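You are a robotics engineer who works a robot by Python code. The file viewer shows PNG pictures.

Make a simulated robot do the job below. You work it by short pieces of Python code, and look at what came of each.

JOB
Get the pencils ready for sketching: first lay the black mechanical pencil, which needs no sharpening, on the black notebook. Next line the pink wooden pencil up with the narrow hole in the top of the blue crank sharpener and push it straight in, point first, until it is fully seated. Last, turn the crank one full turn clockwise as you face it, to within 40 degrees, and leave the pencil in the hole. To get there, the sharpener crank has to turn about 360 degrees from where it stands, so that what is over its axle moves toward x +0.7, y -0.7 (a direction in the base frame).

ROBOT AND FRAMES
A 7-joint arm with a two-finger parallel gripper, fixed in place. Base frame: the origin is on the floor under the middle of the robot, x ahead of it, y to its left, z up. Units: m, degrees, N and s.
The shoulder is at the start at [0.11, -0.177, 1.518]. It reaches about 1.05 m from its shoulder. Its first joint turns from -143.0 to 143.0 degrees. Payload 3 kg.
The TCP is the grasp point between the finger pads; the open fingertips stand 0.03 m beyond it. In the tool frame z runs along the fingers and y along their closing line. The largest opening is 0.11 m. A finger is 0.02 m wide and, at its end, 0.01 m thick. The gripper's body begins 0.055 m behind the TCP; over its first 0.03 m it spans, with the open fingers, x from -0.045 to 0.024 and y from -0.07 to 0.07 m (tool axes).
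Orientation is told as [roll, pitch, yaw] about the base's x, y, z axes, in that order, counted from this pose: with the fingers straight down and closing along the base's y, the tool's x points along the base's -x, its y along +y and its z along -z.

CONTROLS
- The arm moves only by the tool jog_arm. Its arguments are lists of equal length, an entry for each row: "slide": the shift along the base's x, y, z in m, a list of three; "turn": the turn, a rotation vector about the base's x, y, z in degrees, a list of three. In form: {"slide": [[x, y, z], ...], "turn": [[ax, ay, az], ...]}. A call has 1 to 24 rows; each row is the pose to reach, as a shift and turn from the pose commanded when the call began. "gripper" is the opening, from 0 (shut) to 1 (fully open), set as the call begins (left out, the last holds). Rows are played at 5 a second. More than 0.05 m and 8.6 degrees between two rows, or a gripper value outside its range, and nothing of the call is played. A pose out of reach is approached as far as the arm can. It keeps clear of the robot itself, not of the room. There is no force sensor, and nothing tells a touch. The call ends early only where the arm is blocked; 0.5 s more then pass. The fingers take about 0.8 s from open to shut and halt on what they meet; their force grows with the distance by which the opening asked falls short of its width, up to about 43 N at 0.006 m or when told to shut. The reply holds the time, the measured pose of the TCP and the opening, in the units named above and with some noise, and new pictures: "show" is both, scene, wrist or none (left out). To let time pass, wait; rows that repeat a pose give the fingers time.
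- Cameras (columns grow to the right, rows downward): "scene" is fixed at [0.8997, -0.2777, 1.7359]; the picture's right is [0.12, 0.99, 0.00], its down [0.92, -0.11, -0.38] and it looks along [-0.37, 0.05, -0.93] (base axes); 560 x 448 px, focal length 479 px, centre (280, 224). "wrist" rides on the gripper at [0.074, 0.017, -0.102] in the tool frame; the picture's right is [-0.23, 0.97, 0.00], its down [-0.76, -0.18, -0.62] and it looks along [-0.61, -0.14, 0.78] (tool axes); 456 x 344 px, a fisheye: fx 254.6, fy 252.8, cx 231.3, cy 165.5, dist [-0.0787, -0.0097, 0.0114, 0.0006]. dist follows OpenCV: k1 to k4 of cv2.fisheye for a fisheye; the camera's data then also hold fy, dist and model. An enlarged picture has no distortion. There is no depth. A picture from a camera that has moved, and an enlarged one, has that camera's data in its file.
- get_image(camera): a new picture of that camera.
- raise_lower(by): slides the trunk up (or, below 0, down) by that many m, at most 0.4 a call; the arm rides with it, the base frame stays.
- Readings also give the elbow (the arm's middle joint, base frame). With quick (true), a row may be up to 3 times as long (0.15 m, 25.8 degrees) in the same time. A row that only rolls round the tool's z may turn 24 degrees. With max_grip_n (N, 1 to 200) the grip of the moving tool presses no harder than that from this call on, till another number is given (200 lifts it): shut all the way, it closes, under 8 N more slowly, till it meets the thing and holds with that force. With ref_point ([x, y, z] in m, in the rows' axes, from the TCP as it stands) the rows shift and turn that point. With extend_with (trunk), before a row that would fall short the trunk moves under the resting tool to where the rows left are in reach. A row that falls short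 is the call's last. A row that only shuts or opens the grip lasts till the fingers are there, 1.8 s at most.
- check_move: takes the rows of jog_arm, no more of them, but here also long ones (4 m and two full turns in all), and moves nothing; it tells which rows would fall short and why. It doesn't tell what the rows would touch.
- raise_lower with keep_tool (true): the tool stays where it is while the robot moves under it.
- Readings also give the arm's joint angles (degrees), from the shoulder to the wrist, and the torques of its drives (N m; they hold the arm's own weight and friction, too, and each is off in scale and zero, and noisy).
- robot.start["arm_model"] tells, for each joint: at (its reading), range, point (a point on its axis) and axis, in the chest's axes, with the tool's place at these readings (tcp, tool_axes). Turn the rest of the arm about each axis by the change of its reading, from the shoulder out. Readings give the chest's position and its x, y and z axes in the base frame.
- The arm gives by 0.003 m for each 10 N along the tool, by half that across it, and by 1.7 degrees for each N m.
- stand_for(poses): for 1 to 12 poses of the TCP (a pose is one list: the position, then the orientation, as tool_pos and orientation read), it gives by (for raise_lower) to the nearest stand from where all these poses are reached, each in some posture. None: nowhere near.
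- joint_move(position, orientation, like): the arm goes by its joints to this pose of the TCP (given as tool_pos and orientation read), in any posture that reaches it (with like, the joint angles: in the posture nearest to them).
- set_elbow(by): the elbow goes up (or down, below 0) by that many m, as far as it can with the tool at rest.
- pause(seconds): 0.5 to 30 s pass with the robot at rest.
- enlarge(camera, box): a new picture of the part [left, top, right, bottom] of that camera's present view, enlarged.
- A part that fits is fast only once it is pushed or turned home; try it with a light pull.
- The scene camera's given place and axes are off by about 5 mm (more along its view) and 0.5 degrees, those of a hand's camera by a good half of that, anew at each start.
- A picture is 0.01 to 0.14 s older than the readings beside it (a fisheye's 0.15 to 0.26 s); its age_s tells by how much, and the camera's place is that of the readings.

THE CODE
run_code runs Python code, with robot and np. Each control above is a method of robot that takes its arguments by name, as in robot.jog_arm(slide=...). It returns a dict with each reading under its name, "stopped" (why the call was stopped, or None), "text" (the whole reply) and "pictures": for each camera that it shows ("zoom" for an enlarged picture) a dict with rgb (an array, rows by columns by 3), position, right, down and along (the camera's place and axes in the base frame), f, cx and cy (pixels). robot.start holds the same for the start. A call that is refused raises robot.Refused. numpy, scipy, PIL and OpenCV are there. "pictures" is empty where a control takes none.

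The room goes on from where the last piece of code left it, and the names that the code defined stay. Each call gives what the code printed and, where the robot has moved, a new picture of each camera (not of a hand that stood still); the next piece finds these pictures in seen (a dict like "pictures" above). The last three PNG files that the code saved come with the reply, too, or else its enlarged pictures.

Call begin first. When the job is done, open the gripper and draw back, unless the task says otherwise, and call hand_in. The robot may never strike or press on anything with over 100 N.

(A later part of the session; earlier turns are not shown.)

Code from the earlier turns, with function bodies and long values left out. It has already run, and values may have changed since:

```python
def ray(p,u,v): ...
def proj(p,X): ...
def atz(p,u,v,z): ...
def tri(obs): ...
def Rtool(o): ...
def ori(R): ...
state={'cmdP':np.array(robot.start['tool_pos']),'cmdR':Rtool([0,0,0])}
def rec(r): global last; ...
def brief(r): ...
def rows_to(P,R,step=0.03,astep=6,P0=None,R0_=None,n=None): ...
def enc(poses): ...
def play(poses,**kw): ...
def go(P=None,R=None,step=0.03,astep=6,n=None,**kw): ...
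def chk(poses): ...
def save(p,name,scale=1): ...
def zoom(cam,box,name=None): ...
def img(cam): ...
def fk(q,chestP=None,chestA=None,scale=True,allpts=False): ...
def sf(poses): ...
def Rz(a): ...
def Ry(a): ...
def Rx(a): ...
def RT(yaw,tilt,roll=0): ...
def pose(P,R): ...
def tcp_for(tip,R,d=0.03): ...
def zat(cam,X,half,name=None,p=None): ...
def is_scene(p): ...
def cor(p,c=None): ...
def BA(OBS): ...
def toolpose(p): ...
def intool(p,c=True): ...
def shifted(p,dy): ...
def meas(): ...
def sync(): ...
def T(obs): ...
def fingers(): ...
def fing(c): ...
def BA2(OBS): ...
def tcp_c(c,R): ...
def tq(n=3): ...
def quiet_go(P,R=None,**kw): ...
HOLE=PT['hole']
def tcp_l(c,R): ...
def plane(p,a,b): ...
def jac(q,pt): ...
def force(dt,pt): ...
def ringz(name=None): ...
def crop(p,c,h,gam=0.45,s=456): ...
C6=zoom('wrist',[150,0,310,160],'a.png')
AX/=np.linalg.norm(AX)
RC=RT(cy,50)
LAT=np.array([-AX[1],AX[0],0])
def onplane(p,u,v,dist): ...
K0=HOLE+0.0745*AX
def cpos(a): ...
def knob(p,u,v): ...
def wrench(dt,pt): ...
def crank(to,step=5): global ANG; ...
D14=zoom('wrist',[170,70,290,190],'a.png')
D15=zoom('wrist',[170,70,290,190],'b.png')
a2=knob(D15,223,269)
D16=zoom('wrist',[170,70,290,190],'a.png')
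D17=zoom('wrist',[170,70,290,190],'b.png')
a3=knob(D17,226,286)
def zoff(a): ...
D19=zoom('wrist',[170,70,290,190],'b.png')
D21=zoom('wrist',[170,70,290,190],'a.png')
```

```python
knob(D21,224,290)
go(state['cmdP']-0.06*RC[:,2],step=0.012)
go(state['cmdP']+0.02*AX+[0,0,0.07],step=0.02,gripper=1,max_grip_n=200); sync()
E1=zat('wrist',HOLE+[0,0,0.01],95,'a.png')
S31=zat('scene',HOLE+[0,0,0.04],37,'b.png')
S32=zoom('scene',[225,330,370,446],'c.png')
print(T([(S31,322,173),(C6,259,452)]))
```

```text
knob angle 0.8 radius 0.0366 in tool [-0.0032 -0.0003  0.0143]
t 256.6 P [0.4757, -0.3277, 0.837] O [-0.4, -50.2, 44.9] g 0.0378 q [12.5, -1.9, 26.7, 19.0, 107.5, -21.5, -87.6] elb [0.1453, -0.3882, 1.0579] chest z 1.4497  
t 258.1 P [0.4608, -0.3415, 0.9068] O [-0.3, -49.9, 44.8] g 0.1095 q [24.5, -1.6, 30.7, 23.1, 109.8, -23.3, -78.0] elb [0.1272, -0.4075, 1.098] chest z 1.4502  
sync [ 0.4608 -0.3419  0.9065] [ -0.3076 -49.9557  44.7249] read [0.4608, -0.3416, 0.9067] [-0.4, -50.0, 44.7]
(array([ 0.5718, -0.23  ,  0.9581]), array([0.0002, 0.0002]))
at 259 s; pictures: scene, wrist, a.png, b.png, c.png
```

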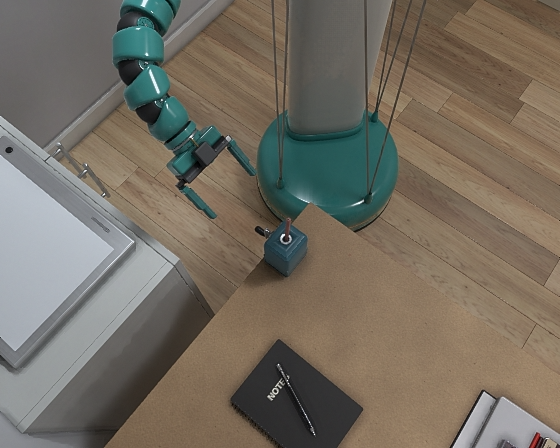

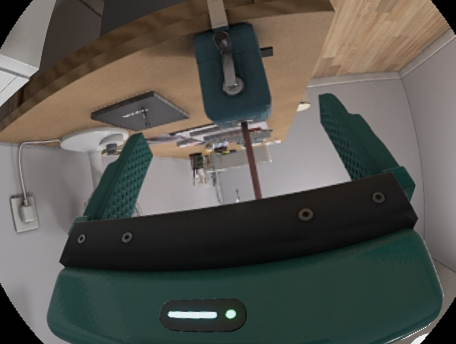

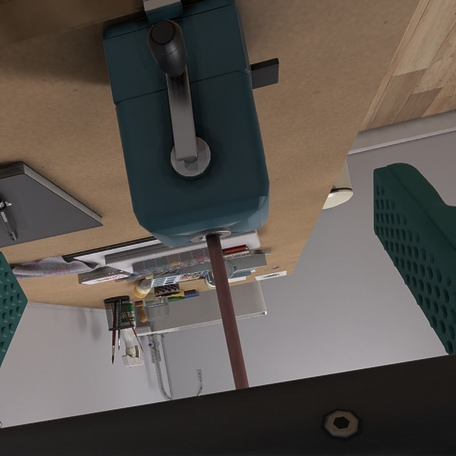

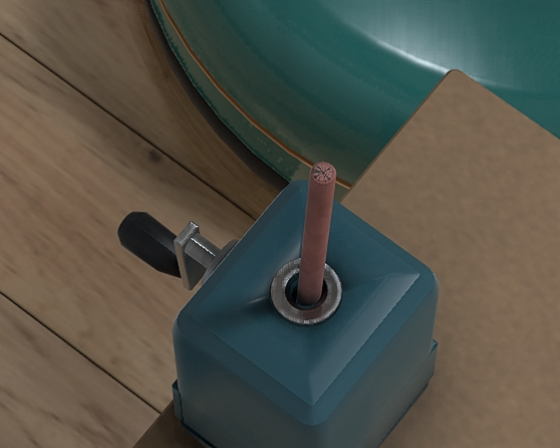

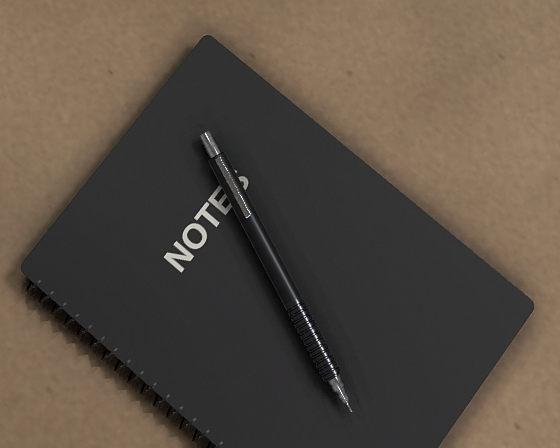

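Request:
hand_in()

```text
Handed in.
```

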